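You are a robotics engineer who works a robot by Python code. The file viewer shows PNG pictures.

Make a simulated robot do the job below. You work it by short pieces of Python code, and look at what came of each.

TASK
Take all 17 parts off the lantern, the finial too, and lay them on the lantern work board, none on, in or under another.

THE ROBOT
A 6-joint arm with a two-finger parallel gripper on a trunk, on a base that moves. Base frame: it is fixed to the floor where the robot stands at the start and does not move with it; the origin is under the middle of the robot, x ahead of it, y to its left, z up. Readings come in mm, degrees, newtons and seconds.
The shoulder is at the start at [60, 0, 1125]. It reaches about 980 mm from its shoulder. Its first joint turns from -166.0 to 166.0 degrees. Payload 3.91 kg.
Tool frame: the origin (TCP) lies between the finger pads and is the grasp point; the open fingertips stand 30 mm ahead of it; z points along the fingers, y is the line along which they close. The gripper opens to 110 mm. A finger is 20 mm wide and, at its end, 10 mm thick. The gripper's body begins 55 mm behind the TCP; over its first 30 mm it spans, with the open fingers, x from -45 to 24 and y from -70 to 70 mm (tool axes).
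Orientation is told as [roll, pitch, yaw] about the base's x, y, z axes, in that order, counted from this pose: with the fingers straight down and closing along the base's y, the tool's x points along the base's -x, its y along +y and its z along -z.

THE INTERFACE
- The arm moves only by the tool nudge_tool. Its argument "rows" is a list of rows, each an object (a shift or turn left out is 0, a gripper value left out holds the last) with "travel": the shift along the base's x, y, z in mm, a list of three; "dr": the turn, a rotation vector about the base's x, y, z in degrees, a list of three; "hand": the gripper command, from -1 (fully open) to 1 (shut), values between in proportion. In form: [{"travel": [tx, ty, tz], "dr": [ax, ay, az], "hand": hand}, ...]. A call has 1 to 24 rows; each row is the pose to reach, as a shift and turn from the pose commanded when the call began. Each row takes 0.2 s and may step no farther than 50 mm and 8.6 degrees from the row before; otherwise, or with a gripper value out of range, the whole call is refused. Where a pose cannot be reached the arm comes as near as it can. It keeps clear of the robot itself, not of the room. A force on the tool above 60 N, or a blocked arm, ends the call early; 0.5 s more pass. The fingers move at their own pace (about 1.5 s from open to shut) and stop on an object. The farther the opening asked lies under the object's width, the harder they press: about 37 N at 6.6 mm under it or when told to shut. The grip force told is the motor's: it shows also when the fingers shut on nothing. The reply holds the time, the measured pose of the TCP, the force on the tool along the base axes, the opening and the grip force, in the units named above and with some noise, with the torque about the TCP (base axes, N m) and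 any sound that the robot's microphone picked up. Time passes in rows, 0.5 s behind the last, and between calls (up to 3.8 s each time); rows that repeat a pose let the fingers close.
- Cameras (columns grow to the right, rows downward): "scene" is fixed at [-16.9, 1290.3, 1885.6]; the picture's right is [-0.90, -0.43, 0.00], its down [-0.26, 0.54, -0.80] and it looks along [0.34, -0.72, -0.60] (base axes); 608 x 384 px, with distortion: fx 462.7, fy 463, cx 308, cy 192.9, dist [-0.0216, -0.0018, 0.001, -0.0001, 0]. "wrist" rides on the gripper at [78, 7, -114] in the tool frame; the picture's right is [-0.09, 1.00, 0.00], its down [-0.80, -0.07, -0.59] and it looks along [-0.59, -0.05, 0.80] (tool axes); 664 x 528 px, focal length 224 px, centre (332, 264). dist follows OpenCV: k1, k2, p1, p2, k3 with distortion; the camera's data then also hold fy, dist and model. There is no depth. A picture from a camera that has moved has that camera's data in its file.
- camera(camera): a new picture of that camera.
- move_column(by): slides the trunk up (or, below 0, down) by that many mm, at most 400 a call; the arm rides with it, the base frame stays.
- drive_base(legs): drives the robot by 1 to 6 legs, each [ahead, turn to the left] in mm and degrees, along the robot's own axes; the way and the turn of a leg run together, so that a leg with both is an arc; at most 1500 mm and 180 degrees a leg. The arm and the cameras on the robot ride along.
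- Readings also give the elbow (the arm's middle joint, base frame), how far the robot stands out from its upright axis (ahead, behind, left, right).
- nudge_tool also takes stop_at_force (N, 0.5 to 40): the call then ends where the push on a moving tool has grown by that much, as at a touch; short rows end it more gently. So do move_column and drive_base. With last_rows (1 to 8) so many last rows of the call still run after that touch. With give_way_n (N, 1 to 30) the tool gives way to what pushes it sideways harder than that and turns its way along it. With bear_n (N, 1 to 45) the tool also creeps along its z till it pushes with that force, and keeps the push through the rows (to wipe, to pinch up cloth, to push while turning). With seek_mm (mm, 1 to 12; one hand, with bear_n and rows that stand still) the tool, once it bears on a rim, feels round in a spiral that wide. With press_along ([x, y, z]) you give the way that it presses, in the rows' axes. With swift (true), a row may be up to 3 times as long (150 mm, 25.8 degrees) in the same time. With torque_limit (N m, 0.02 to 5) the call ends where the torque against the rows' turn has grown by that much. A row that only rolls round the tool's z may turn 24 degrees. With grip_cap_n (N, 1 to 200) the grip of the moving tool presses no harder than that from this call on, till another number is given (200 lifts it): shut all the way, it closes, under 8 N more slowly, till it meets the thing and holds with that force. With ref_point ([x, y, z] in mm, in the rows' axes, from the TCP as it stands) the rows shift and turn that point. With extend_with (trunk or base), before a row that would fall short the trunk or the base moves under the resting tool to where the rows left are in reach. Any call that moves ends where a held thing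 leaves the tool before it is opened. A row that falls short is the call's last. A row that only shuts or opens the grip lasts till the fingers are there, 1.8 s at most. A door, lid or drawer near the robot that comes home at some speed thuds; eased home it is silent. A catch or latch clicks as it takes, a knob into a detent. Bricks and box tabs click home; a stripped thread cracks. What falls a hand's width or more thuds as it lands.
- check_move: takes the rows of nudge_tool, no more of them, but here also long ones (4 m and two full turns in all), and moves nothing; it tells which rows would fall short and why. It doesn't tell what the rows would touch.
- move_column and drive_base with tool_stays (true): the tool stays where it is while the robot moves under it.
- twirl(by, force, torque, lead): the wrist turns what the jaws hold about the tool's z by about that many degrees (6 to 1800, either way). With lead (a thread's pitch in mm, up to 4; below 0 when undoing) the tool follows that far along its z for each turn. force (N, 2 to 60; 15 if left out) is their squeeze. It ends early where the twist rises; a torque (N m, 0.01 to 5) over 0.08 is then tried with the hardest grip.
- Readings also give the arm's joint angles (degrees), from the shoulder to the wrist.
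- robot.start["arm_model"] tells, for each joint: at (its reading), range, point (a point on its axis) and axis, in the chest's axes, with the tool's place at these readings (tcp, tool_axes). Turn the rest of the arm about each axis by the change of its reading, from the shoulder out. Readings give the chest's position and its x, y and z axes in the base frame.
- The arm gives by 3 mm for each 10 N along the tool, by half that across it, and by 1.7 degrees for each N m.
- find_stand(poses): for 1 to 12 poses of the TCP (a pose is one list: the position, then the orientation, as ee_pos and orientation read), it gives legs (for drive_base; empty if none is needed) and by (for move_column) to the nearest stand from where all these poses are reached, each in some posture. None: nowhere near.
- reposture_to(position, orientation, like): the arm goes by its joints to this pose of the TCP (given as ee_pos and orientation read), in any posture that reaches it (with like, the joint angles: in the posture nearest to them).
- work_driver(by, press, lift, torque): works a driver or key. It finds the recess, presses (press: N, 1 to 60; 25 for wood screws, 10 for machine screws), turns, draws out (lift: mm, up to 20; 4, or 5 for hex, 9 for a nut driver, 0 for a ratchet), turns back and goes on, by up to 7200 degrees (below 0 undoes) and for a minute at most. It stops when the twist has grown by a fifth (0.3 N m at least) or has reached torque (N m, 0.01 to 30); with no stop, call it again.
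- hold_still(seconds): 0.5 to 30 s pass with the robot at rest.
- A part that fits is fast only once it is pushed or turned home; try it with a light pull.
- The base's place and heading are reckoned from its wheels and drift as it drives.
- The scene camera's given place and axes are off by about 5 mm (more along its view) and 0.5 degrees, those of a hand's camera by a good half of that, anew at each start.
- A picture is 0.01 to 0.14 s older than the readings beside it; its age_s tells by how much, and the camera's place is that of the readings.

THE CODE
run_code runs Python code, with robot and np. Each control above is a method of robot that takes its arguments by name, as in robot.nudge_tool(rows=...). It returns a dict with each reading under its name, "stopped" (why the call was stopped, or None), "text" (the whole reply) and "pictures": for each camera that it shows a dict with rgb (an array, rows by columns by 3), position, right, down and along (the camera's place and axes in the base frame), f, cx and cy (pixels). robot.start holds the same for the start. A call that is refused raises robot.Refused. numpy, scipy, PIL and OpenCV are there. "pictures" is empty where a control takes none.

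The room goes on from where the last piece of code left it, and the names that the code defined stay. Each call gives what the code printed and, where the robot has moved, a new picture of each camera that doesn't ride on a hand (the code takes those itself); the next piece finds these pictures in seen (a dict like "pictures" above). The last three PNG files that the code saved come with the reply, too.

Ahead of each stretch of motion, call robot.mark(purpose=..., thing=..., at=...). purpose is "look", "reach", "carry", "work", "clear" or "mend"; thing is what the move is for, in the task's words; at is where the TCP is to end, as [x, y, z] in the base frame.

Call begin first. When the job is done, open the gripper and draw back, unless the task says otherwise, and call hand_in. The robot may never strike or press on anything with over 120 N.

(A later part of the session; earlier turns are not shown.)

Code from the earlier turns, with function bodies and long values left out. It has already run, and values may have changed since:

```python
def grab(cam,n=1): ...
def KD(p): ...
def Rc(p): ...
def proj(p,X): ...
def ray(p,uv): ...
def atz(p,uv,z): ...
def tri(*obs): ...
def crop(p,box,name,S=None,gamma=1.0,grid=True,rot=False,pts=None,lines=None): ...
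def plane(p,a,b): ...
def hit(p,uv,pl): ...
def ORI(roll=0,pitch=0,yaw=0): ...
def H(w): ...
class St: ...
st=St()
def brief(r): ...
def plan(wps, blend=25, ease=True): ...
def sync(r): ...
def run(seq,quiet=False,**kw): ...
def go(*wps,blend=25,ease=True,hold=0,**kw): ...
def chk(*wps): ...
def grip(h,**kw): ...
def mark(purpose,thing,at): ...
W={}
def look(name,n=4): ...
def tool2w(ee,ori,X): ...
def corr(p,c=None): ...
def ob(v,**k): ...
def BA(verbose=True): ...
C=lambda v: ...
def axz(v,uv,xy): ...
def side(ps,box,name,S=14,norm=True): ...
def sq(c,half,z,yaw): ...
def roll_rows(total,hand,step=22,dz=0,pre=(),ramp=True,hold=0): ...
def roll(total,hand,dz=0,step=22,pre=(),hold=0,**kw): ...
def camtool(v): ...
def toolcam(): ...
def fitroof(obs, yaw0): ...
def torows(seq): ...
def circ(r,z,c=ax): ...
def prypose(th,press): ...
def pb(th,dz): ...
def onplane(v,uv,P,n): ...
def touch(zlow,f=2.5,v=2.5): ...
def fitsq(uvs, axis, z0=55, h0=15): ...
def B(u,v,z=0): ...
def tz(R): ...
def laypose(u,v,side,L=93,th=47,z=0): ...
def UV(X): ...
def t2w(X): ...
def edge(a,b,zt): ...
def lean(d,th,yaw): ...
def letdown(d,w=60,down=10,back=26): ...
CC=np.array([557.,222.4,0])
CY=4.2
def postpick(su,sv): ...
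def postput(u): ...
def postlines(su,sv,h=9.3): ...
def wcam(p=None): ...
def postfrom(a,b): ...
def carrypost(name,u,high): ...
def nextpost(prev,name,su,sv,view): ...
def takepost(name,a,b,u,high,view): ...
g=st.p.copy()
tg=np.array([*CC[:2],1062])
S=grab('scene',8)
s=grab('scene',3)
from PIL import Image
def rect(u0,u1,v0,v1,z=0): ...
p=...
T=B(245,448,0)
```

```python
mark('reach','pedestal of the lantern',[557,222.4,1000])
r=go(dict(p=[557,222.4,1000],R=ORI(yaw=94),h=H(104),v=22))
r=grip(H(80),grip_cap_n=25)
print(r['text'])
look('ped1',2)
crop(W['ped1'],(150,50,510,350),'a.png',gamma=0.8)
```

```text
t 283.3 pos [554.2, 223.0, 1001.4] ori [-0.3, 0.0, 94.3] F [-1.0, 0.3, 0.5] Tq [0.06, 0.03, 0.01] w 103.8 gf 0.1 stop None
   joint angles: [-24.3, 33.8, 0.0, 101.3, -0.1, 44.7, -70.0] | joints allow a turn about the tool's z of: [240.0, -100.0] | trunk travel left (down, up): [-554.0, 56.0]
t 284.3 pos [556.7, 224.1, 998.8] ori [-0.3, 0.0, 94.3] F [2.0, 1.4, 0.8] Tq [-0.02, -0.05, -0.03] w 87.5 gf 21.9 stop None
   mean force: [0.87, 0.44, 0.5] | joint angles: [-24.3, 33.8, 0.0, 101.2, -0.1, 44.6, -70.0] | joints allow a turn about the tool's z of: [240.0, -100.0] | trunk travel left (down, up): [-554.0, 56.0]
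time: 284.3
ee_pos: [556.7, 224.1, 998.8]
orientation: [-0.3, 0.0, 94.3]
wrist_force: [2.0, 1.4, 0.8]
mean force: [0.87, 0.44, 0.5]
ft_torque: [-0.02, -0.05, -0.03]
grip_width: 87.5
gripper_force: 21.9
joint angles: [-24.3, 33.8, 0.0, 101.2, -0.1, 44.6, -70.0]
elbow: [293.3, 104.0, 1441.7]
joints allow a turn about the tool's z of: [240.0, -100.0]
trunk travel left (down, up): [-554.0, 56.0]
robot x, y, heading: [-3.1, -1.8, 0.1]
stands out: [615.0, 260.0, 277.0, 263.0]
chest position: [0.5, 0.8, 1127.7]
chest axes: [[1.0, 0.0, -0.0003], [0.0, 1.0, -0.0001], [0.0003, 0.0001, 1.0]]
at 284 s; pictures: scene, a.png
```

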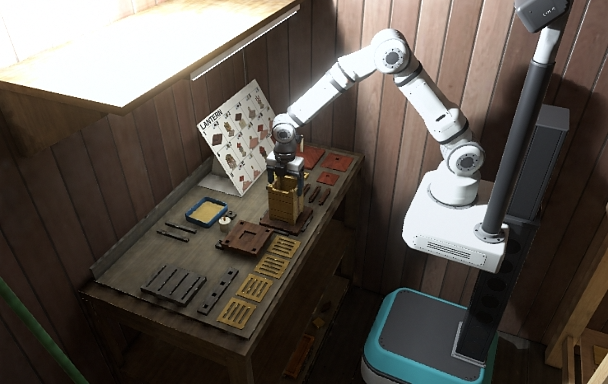

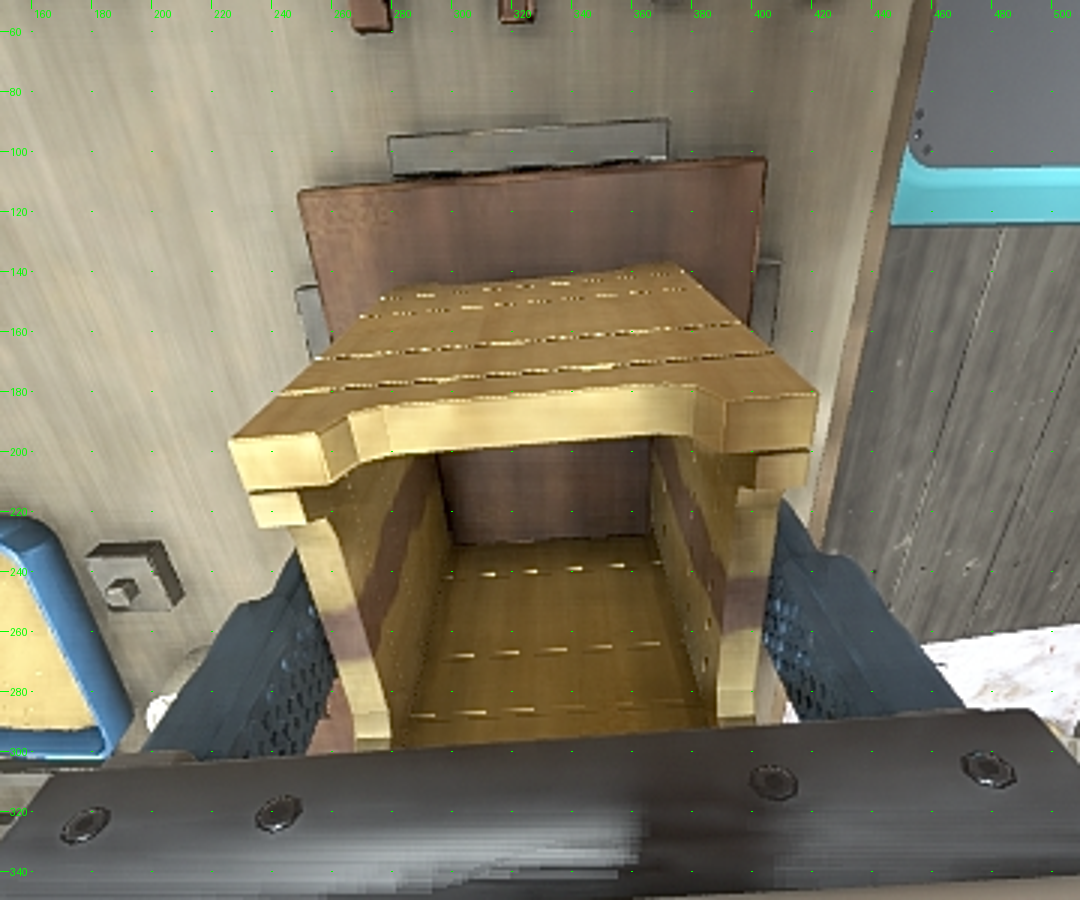

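```python
mark('carry','pedestal of the lantern',[557,222.4,1042])
r=go(dict(p=[557,222.4,1042],v=5),stop_at_force=10,ease=False)
look('ped2',2)
crop(W['ped2'],(150,50,510,350),'a.png',gamma=0.8)
s=grab('scene',4)
crop(s,(230,140,350,260),'b.png',gamma=0.7)
```

```text
t 286.6 pos [556.4, 223.4, 1042.3] ori [-0.3, 0.0, 94.3] F [0.1, 0.3, -1.0] Tq [-0.01, 0.0, 0.01] w 87.5 gf 22.1 stop None
   joint angles: [-24.2, 30.3, 0.0, 99.6, -0.1, 49.8, -70.0] | joints allow a turn about the tool's z of: [240.0, -100.0] | trunk travel left (down, up): [-554.0, 56.0]
at 287 s; pictures: scene, a.png, b.png
```

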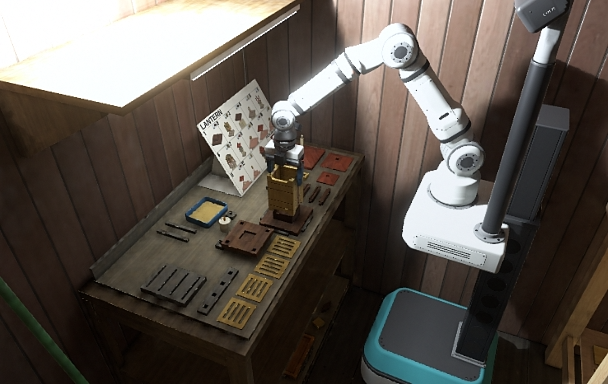

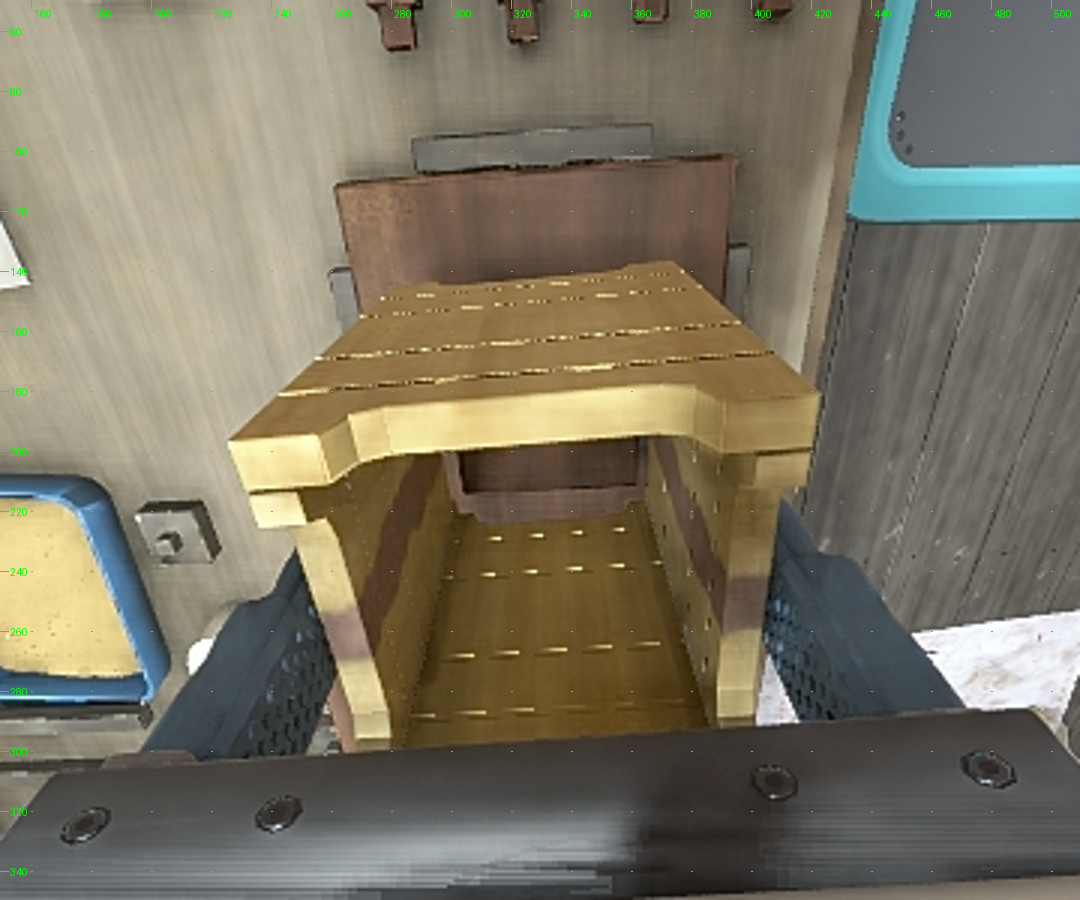

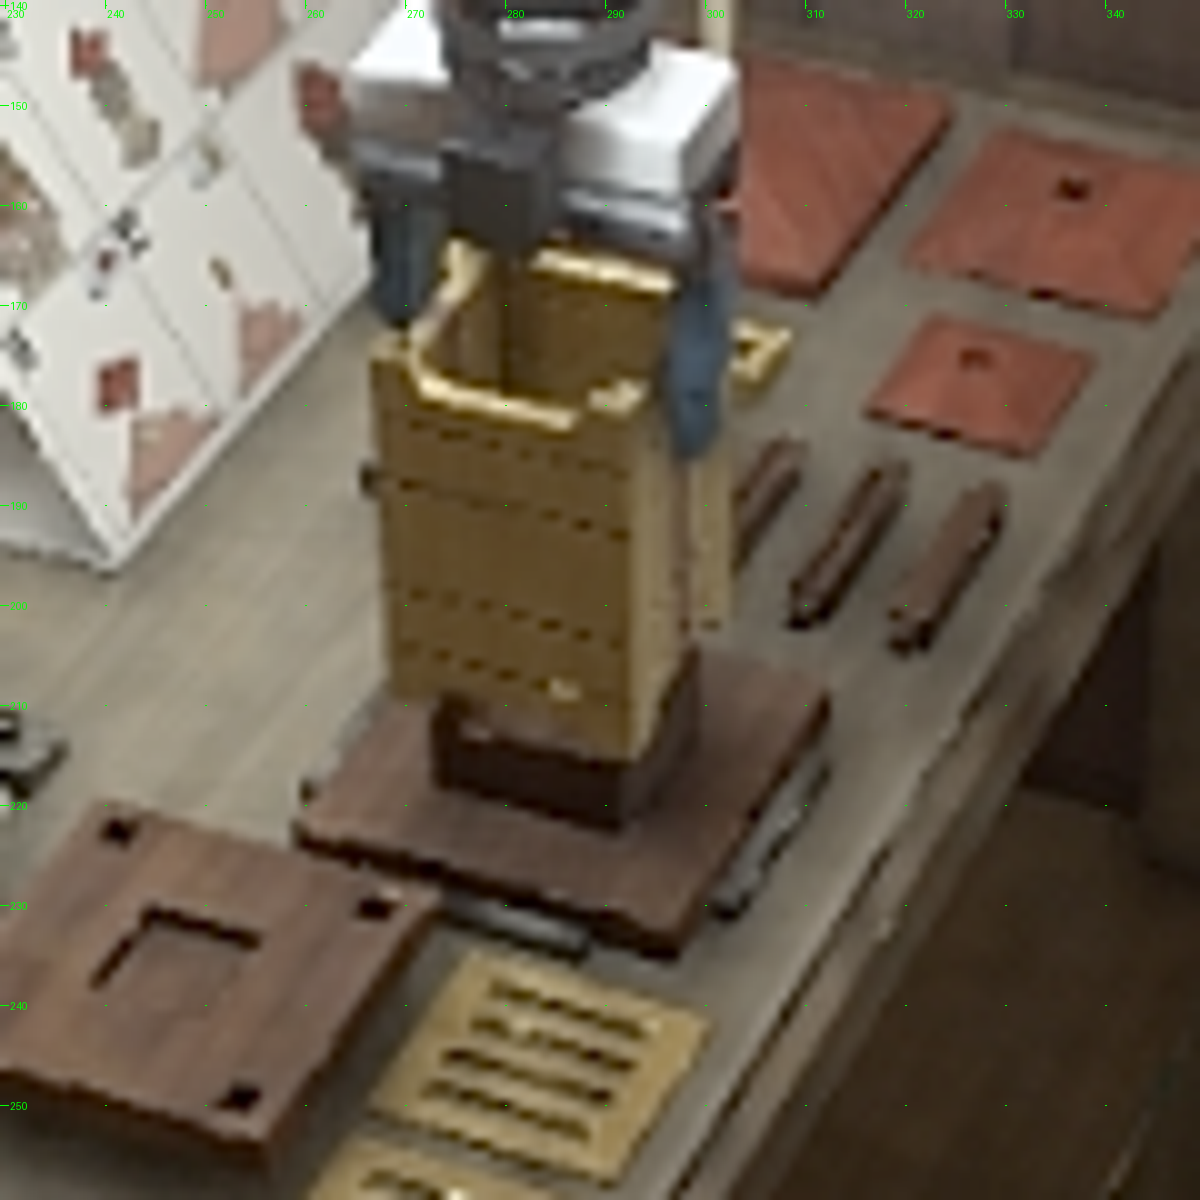

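```python
T=B(245,448,0)
mark('carry','pedestal of the lantern',[T[0],T[1],979])
r=go(dict(p=[557,222.4,1060],v=20),dict(p=[T[0],T[1],1060],R=ORI(yaw=92.4),v=32),dict(p=[T[0],T[1],990],v=22),blend=18)
r=touch(972,f=3,v=2.5)
look('ped3',2)
crop(W['ped3'],(100,0,560,350),'a.png',gamma=0.8)
s=grab('scene',4)
crop(s,(190,130,330,260),'b.png',gamma=0.7)
print(st.p)
```

```text
t 289.1 pos [692.4, 200.0, 990.0] ori [-0.1, 0.1, 92.5] F [-0.7, -0.9, -2.0] Tq [0.01, -0.01, 0.0] w 87.5 gf 22.0 stop None
   joint angles: [-17.6, 49.6, 0.0, 72.4, -0.2, 57.8, -74.8] | joints allow a turn about the tool's z of: [240.0, -90.0] | trunk travel left (down, up): [-554.0, 56.0]
t 290.7 pos [693.0, 201.5, 982.0] ori [-0.1, 0.1, 92.5] F [0.0, 0.9, -1.3] Tq [0.01, 0.0, 0.0] w 87.5 gf 21.9 stop stopped in row 6: the force on the tool changed by as much as was asked; the commanded pose now lies on the row's line, as far along as the tool got
   joint angles: [-17.6, 50.4, 0.0, 72.3, -0.2, 57.2, -74.8] | joints allow a turn about the tool's z of: [240.0, -90.0] | trunk travel left (down, up): [-554.0, 56.0] | stopped in row 6: the force on the tool changed by as much as was asked; the commanded pose now lies on the row's line, as far along as the tool got
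[693.  201.5 982. ]
at 291 s; pictures: scene, a.png, b.png
```

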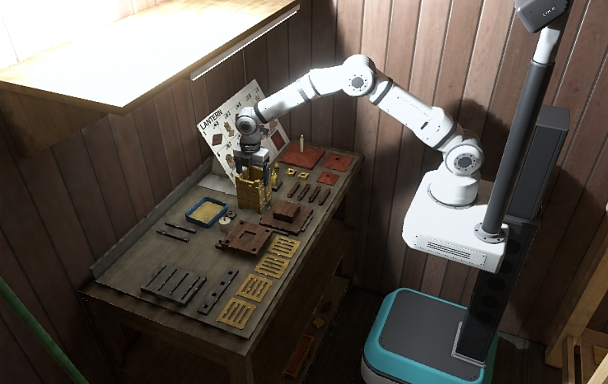

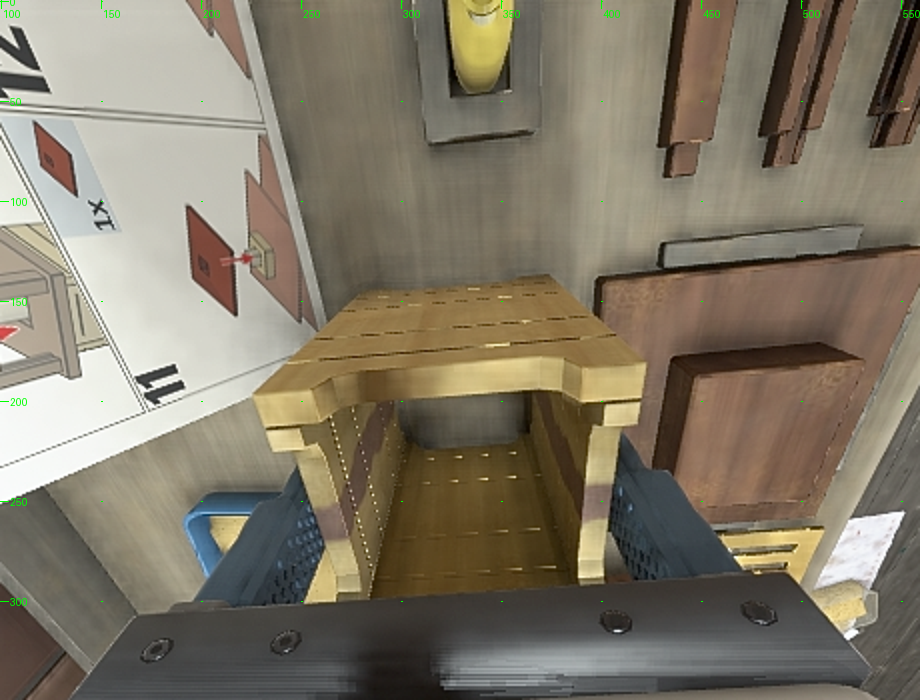

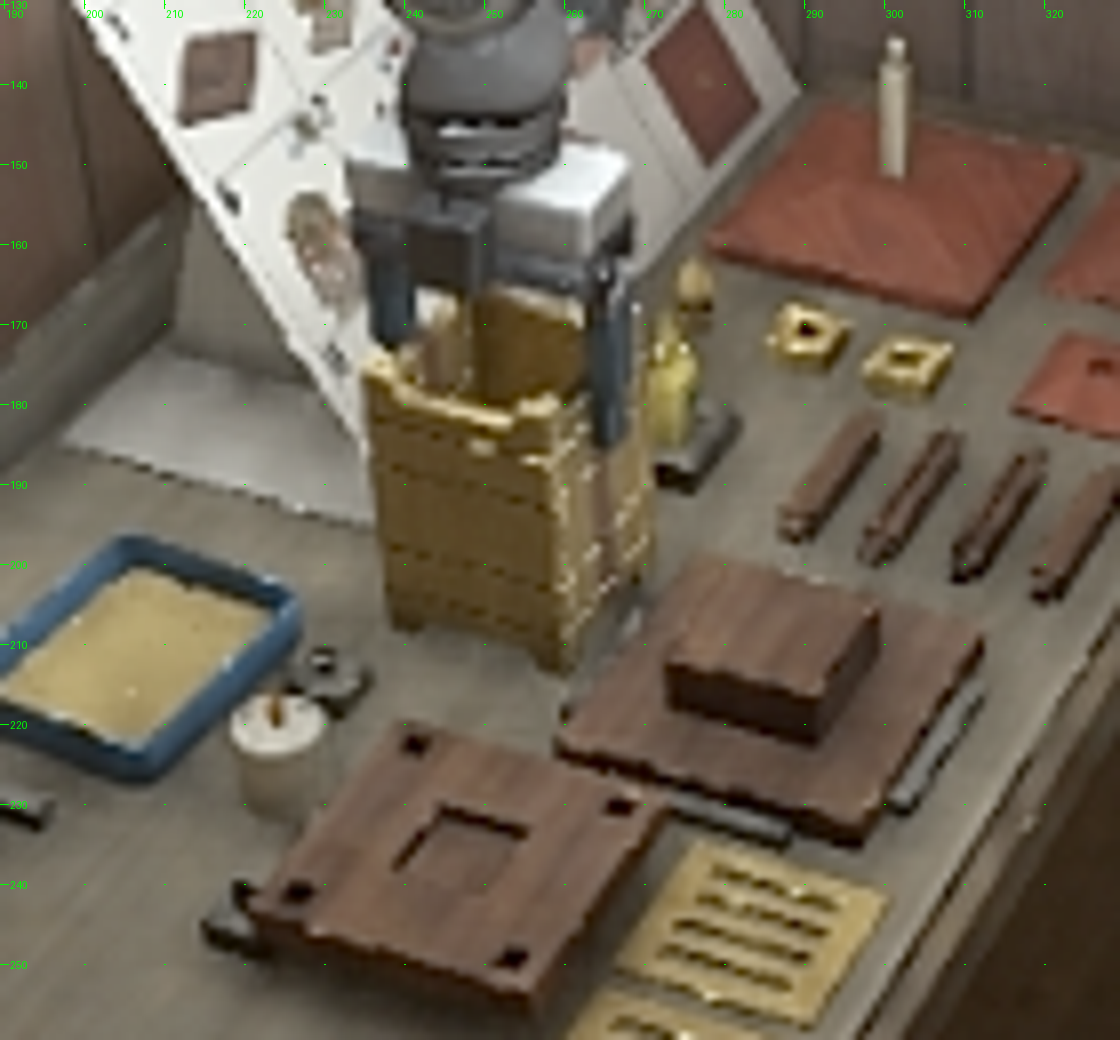

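```python
mark('clear','pedestal of the lantern',[500,190,1200])
r=run([(st.p+[0,0,-0.5],st.R,H(106))],grip_cap_n=200)
x,y=st.p[:2]
r=go(dict(p=[x,y,1070],v=24),dict(p=[500,190,1200],h=-1,v=40),blend=30)
look('fin0',4)
Image.fromarray(W['fin0']['rgb']).resize((1328,1056),Image.LANCZOS).save('a.png')
s=grab('scene',6)
crop(s,(120,120,380,350),'b.png',gamma=0.7,grid=False)
```

```text
t 291.4 pos [692.6, 198.9, 980.7] ori [-0.1, 0.1, 92.5] F [0.2, -0.4, -0.1] Tq [0.01, 0.01, 0.01] w 106.1 gf 0.1 stop None
   joint angles: [-17.6, 50.3, 0.0, 72.5, -0.1, 57.1, -74.9] | joints allow a turn about the tool's z of: [240.0, -90.0] | trunk travel left (down, up): [-554.0, 56.0]
t 294.1 pos [500.1, 188.0, 1201.7] ori [-0.2, 0.2, 92.5] F [-0.9, -0.3, -0.8] Tq [0.01, -0.01, 0.01] w 109.8 gf 0.1 stop None
   joint angles: [-23.3, 12.3, 0.0, 100.1, -0.3, 67.5, -69.1] | joints allow a turn about the tool's z of: [240.0, -100.0] | trunk travel left (down, up): [-554.0, 56.0]
at 294 s; pictures: scene, a.png, b.png
```

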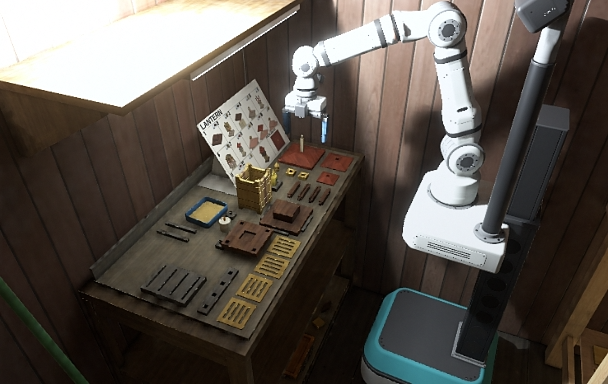

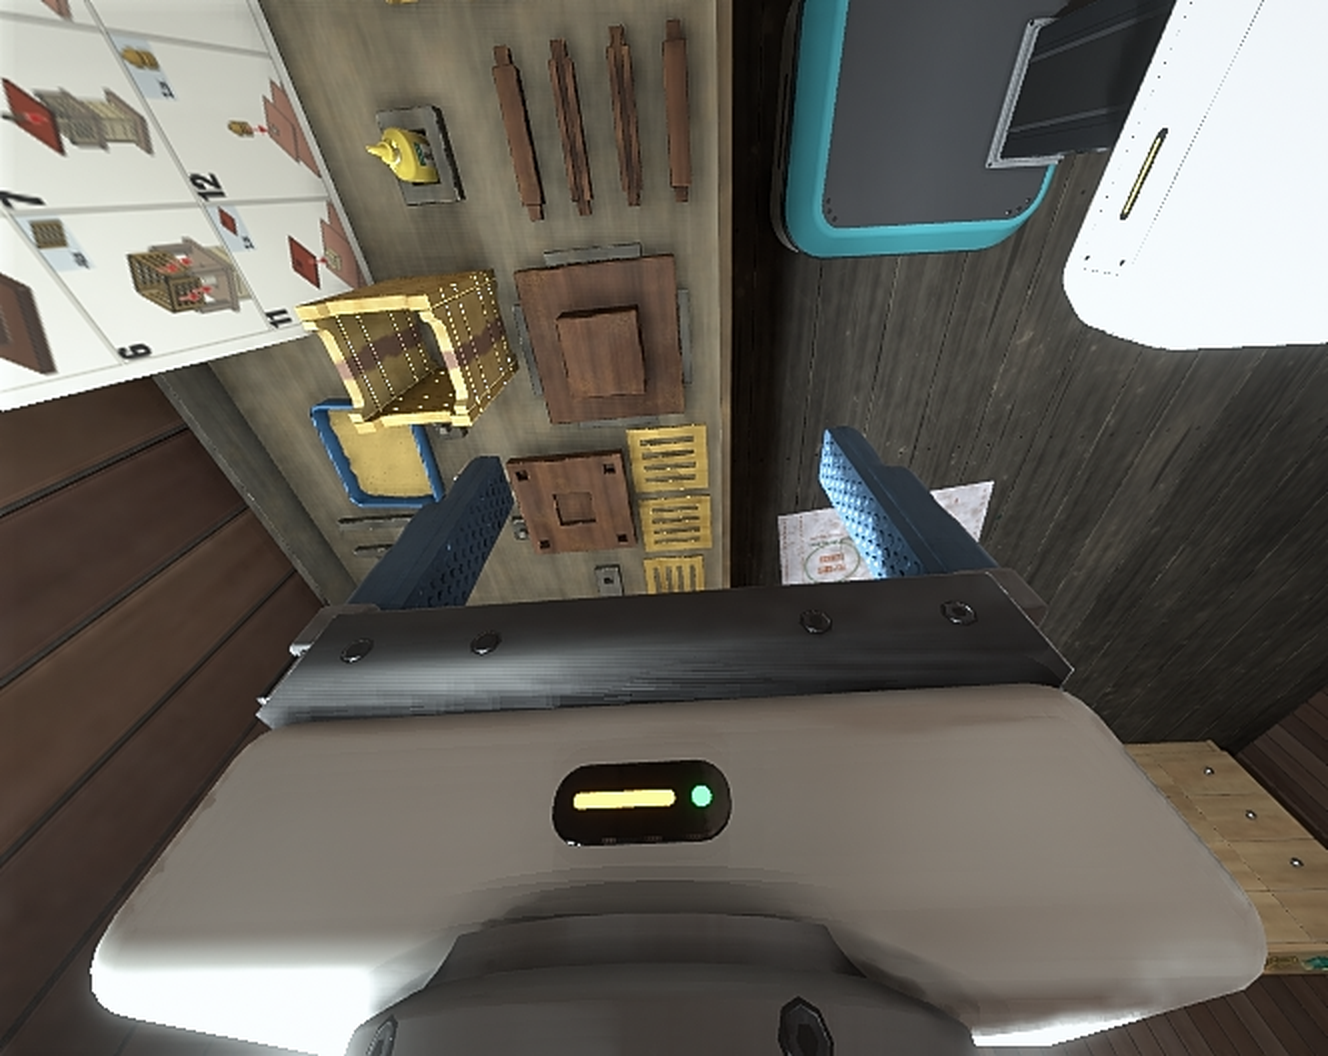

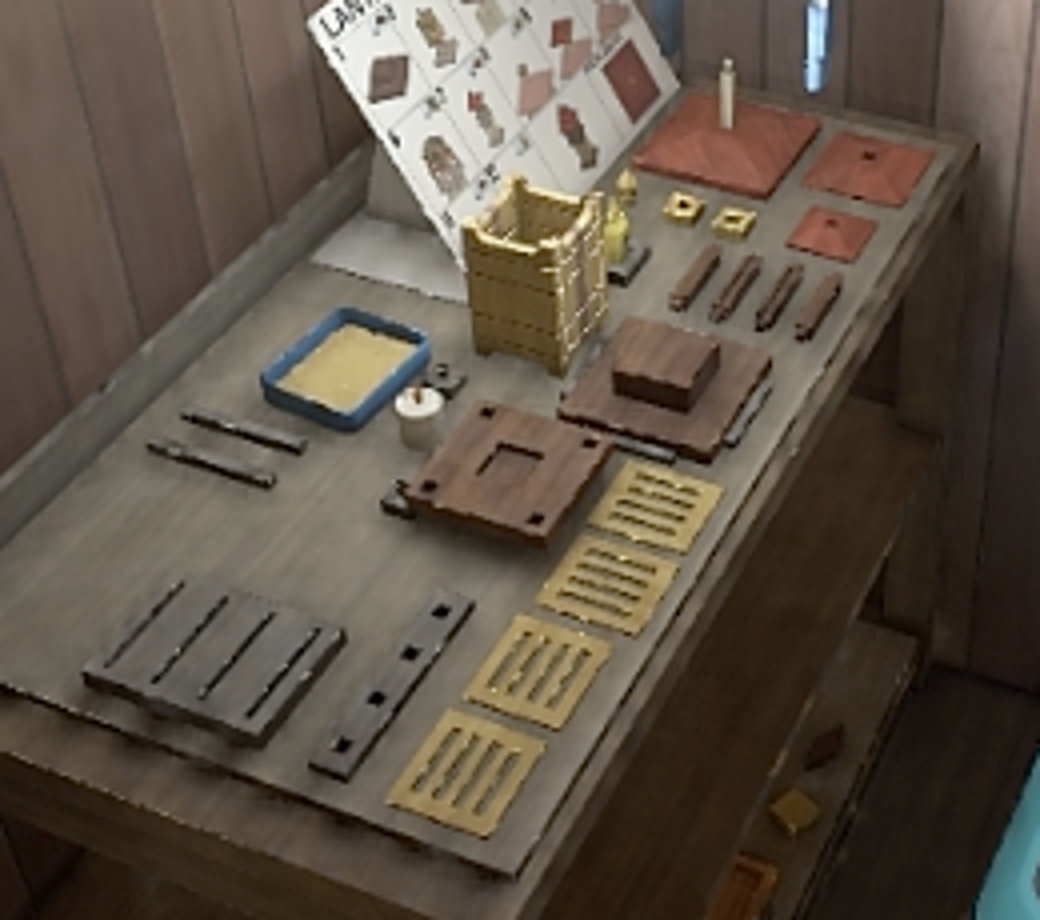

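```python
p=C('fin0')
crop(p,(230,190,370,310),'a.png',gamma=0.8)
crop(s,(200,190,320,290),'b.png',gamma=0.7)
```

```text
at 294 s; pictures: a.png, b.png
```

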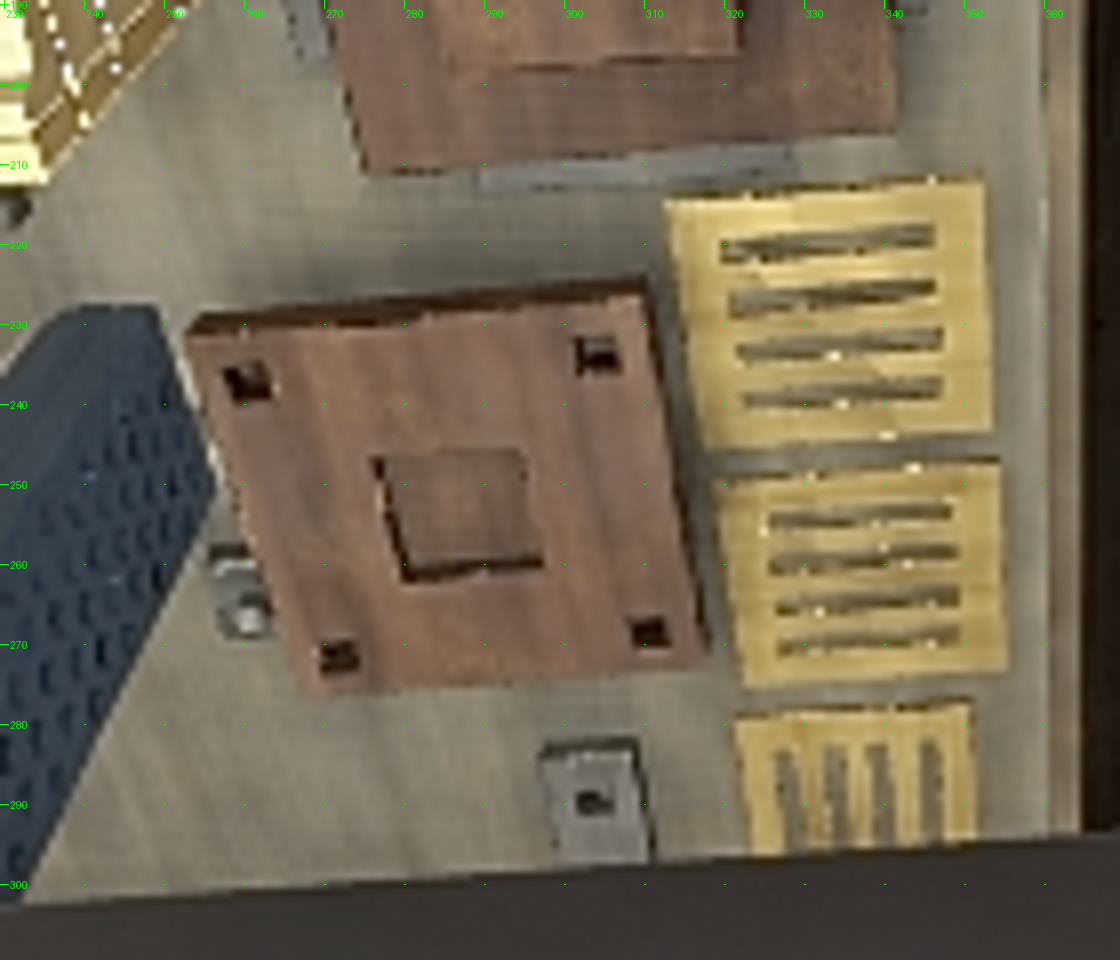

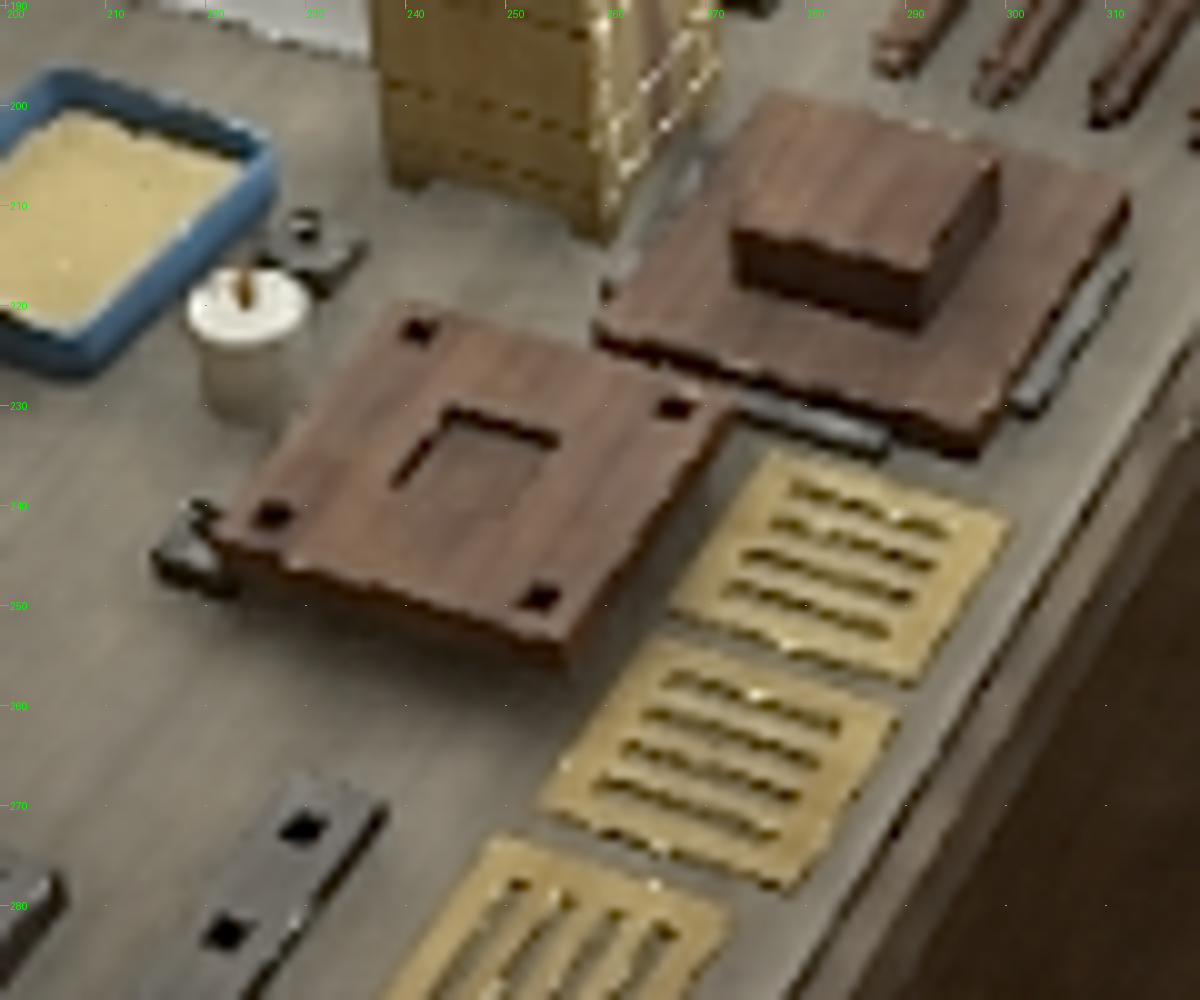

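```python
for n,uv,z in [('deck near/-v',(310,226.5),890),('deck near/+v',(317.5,272.5),890),('deck far/-v',(252.5,231.5),890),('deck far/+v',(267.5,276.5),890),
 ('pan1 far/-v',(312.5,214.5),856),('pan1 far/+v',(317.7,245.5),856),('pan2 far/-v',(318.7,249.7),856),('pan2 far/+v',(322.5,275.3),856),('pan3 far/-v',(321.3,279.3),856),
 ('pan1 near/-v',(352.7,212),856),('pan2 near/+v',(355.4,273),856),('base far/+v',(275.5,211.3),870),('base near/+v',(341.5,205.7),870)]:
    print(n,UV(atz(p,uv,z)))
print(UV(p['position']))
crop(s,(255,130,375,215),'a.png',gamma=0.7)
crop(p,(140,0,380,230),'b.png',gamma=0.8)
```

```text
deck near/-v [106.  577.1  38. ]
deck near/+v [105.5 700.2  38. ]
deck far/-v [229.1 578.5  38. ]
deck far/+v [228.8 702.5  38. ]
pan1 far/-v [101.7 565.8   4. ]
pan1 far/+v [100.  645.2   4. ]
pan2 far/-v [ 99.1 657.2   4. ]
pan2 far/+v [ 98.7 737.4   4. ]
pan3 far/-v [103.4 750.8   4. ]
pan1 near/-v [ 14.3 567.3   4. ]
pan2 near/+v [ 12.3 736.8   4. ]
base far/+v [176.  546.1  18. ]
base near/+v [ 37.7 545.5  18. ]
[ 41.5 367.6 460.2]
at 294 s; pictures: a.png, b.png
```

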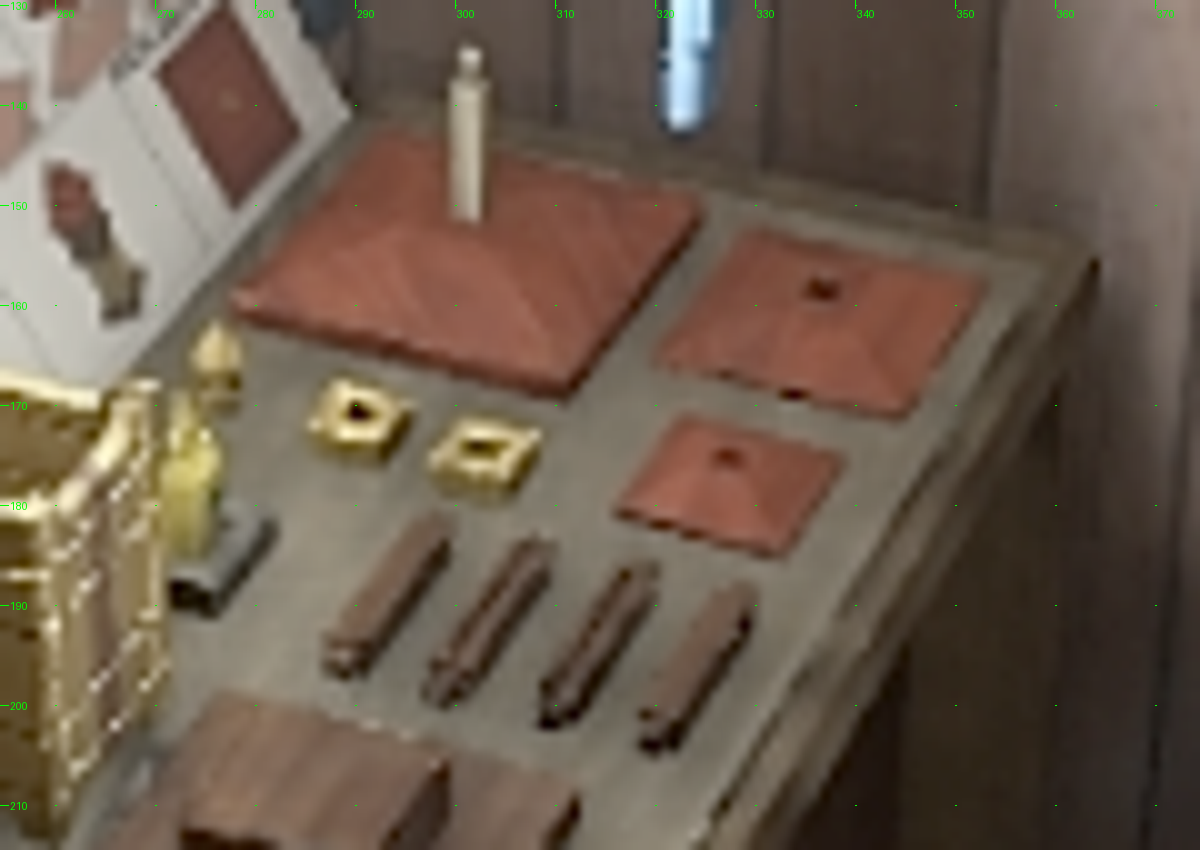

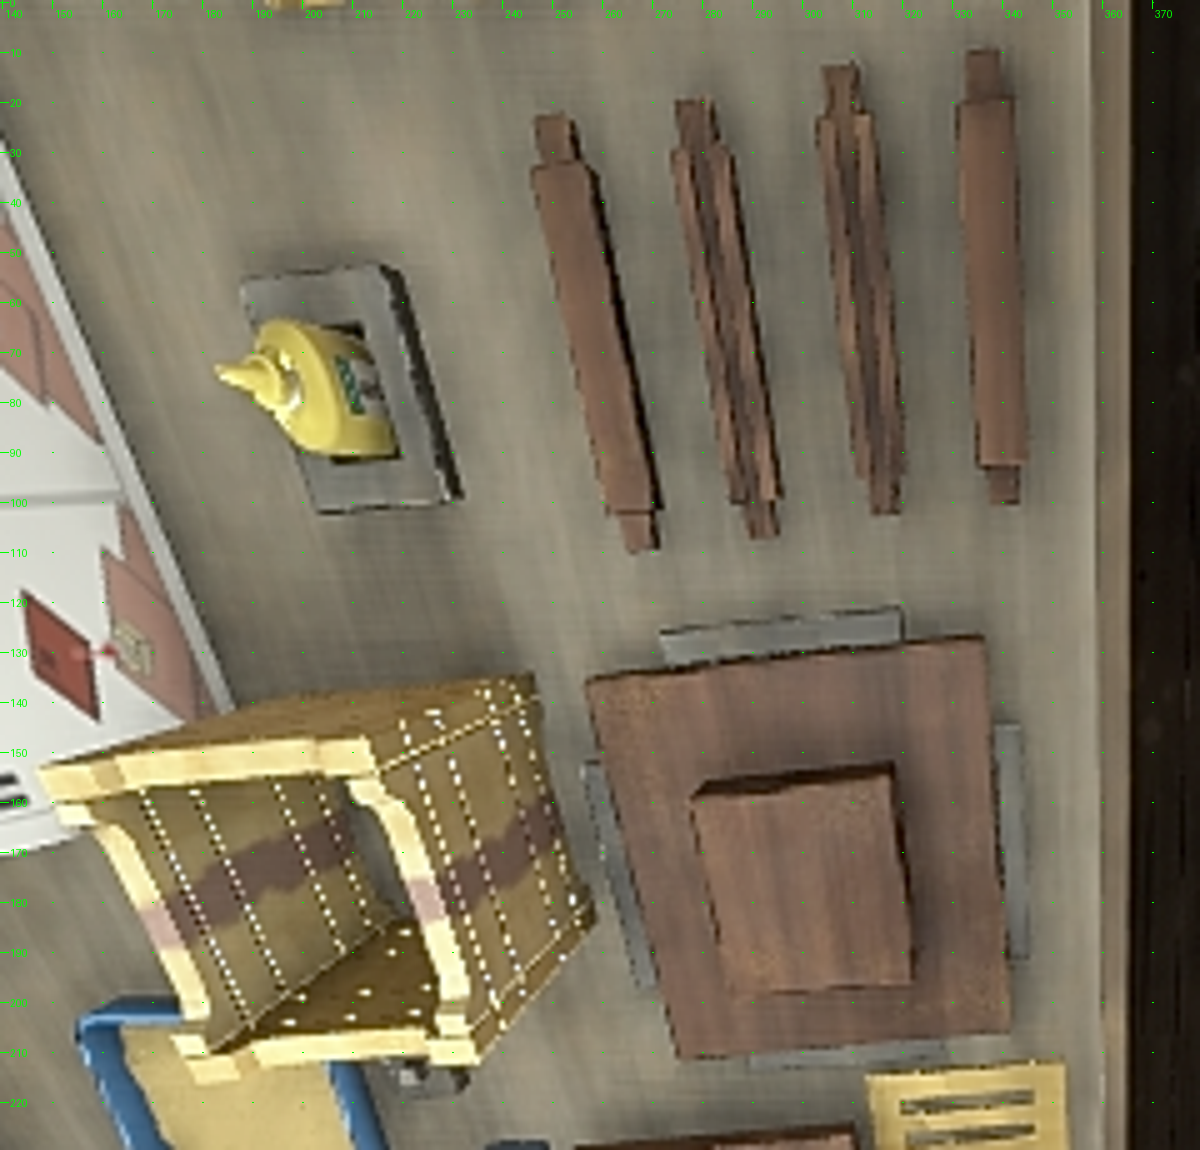

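Request:
hand_in()

```text
Handed in.
```

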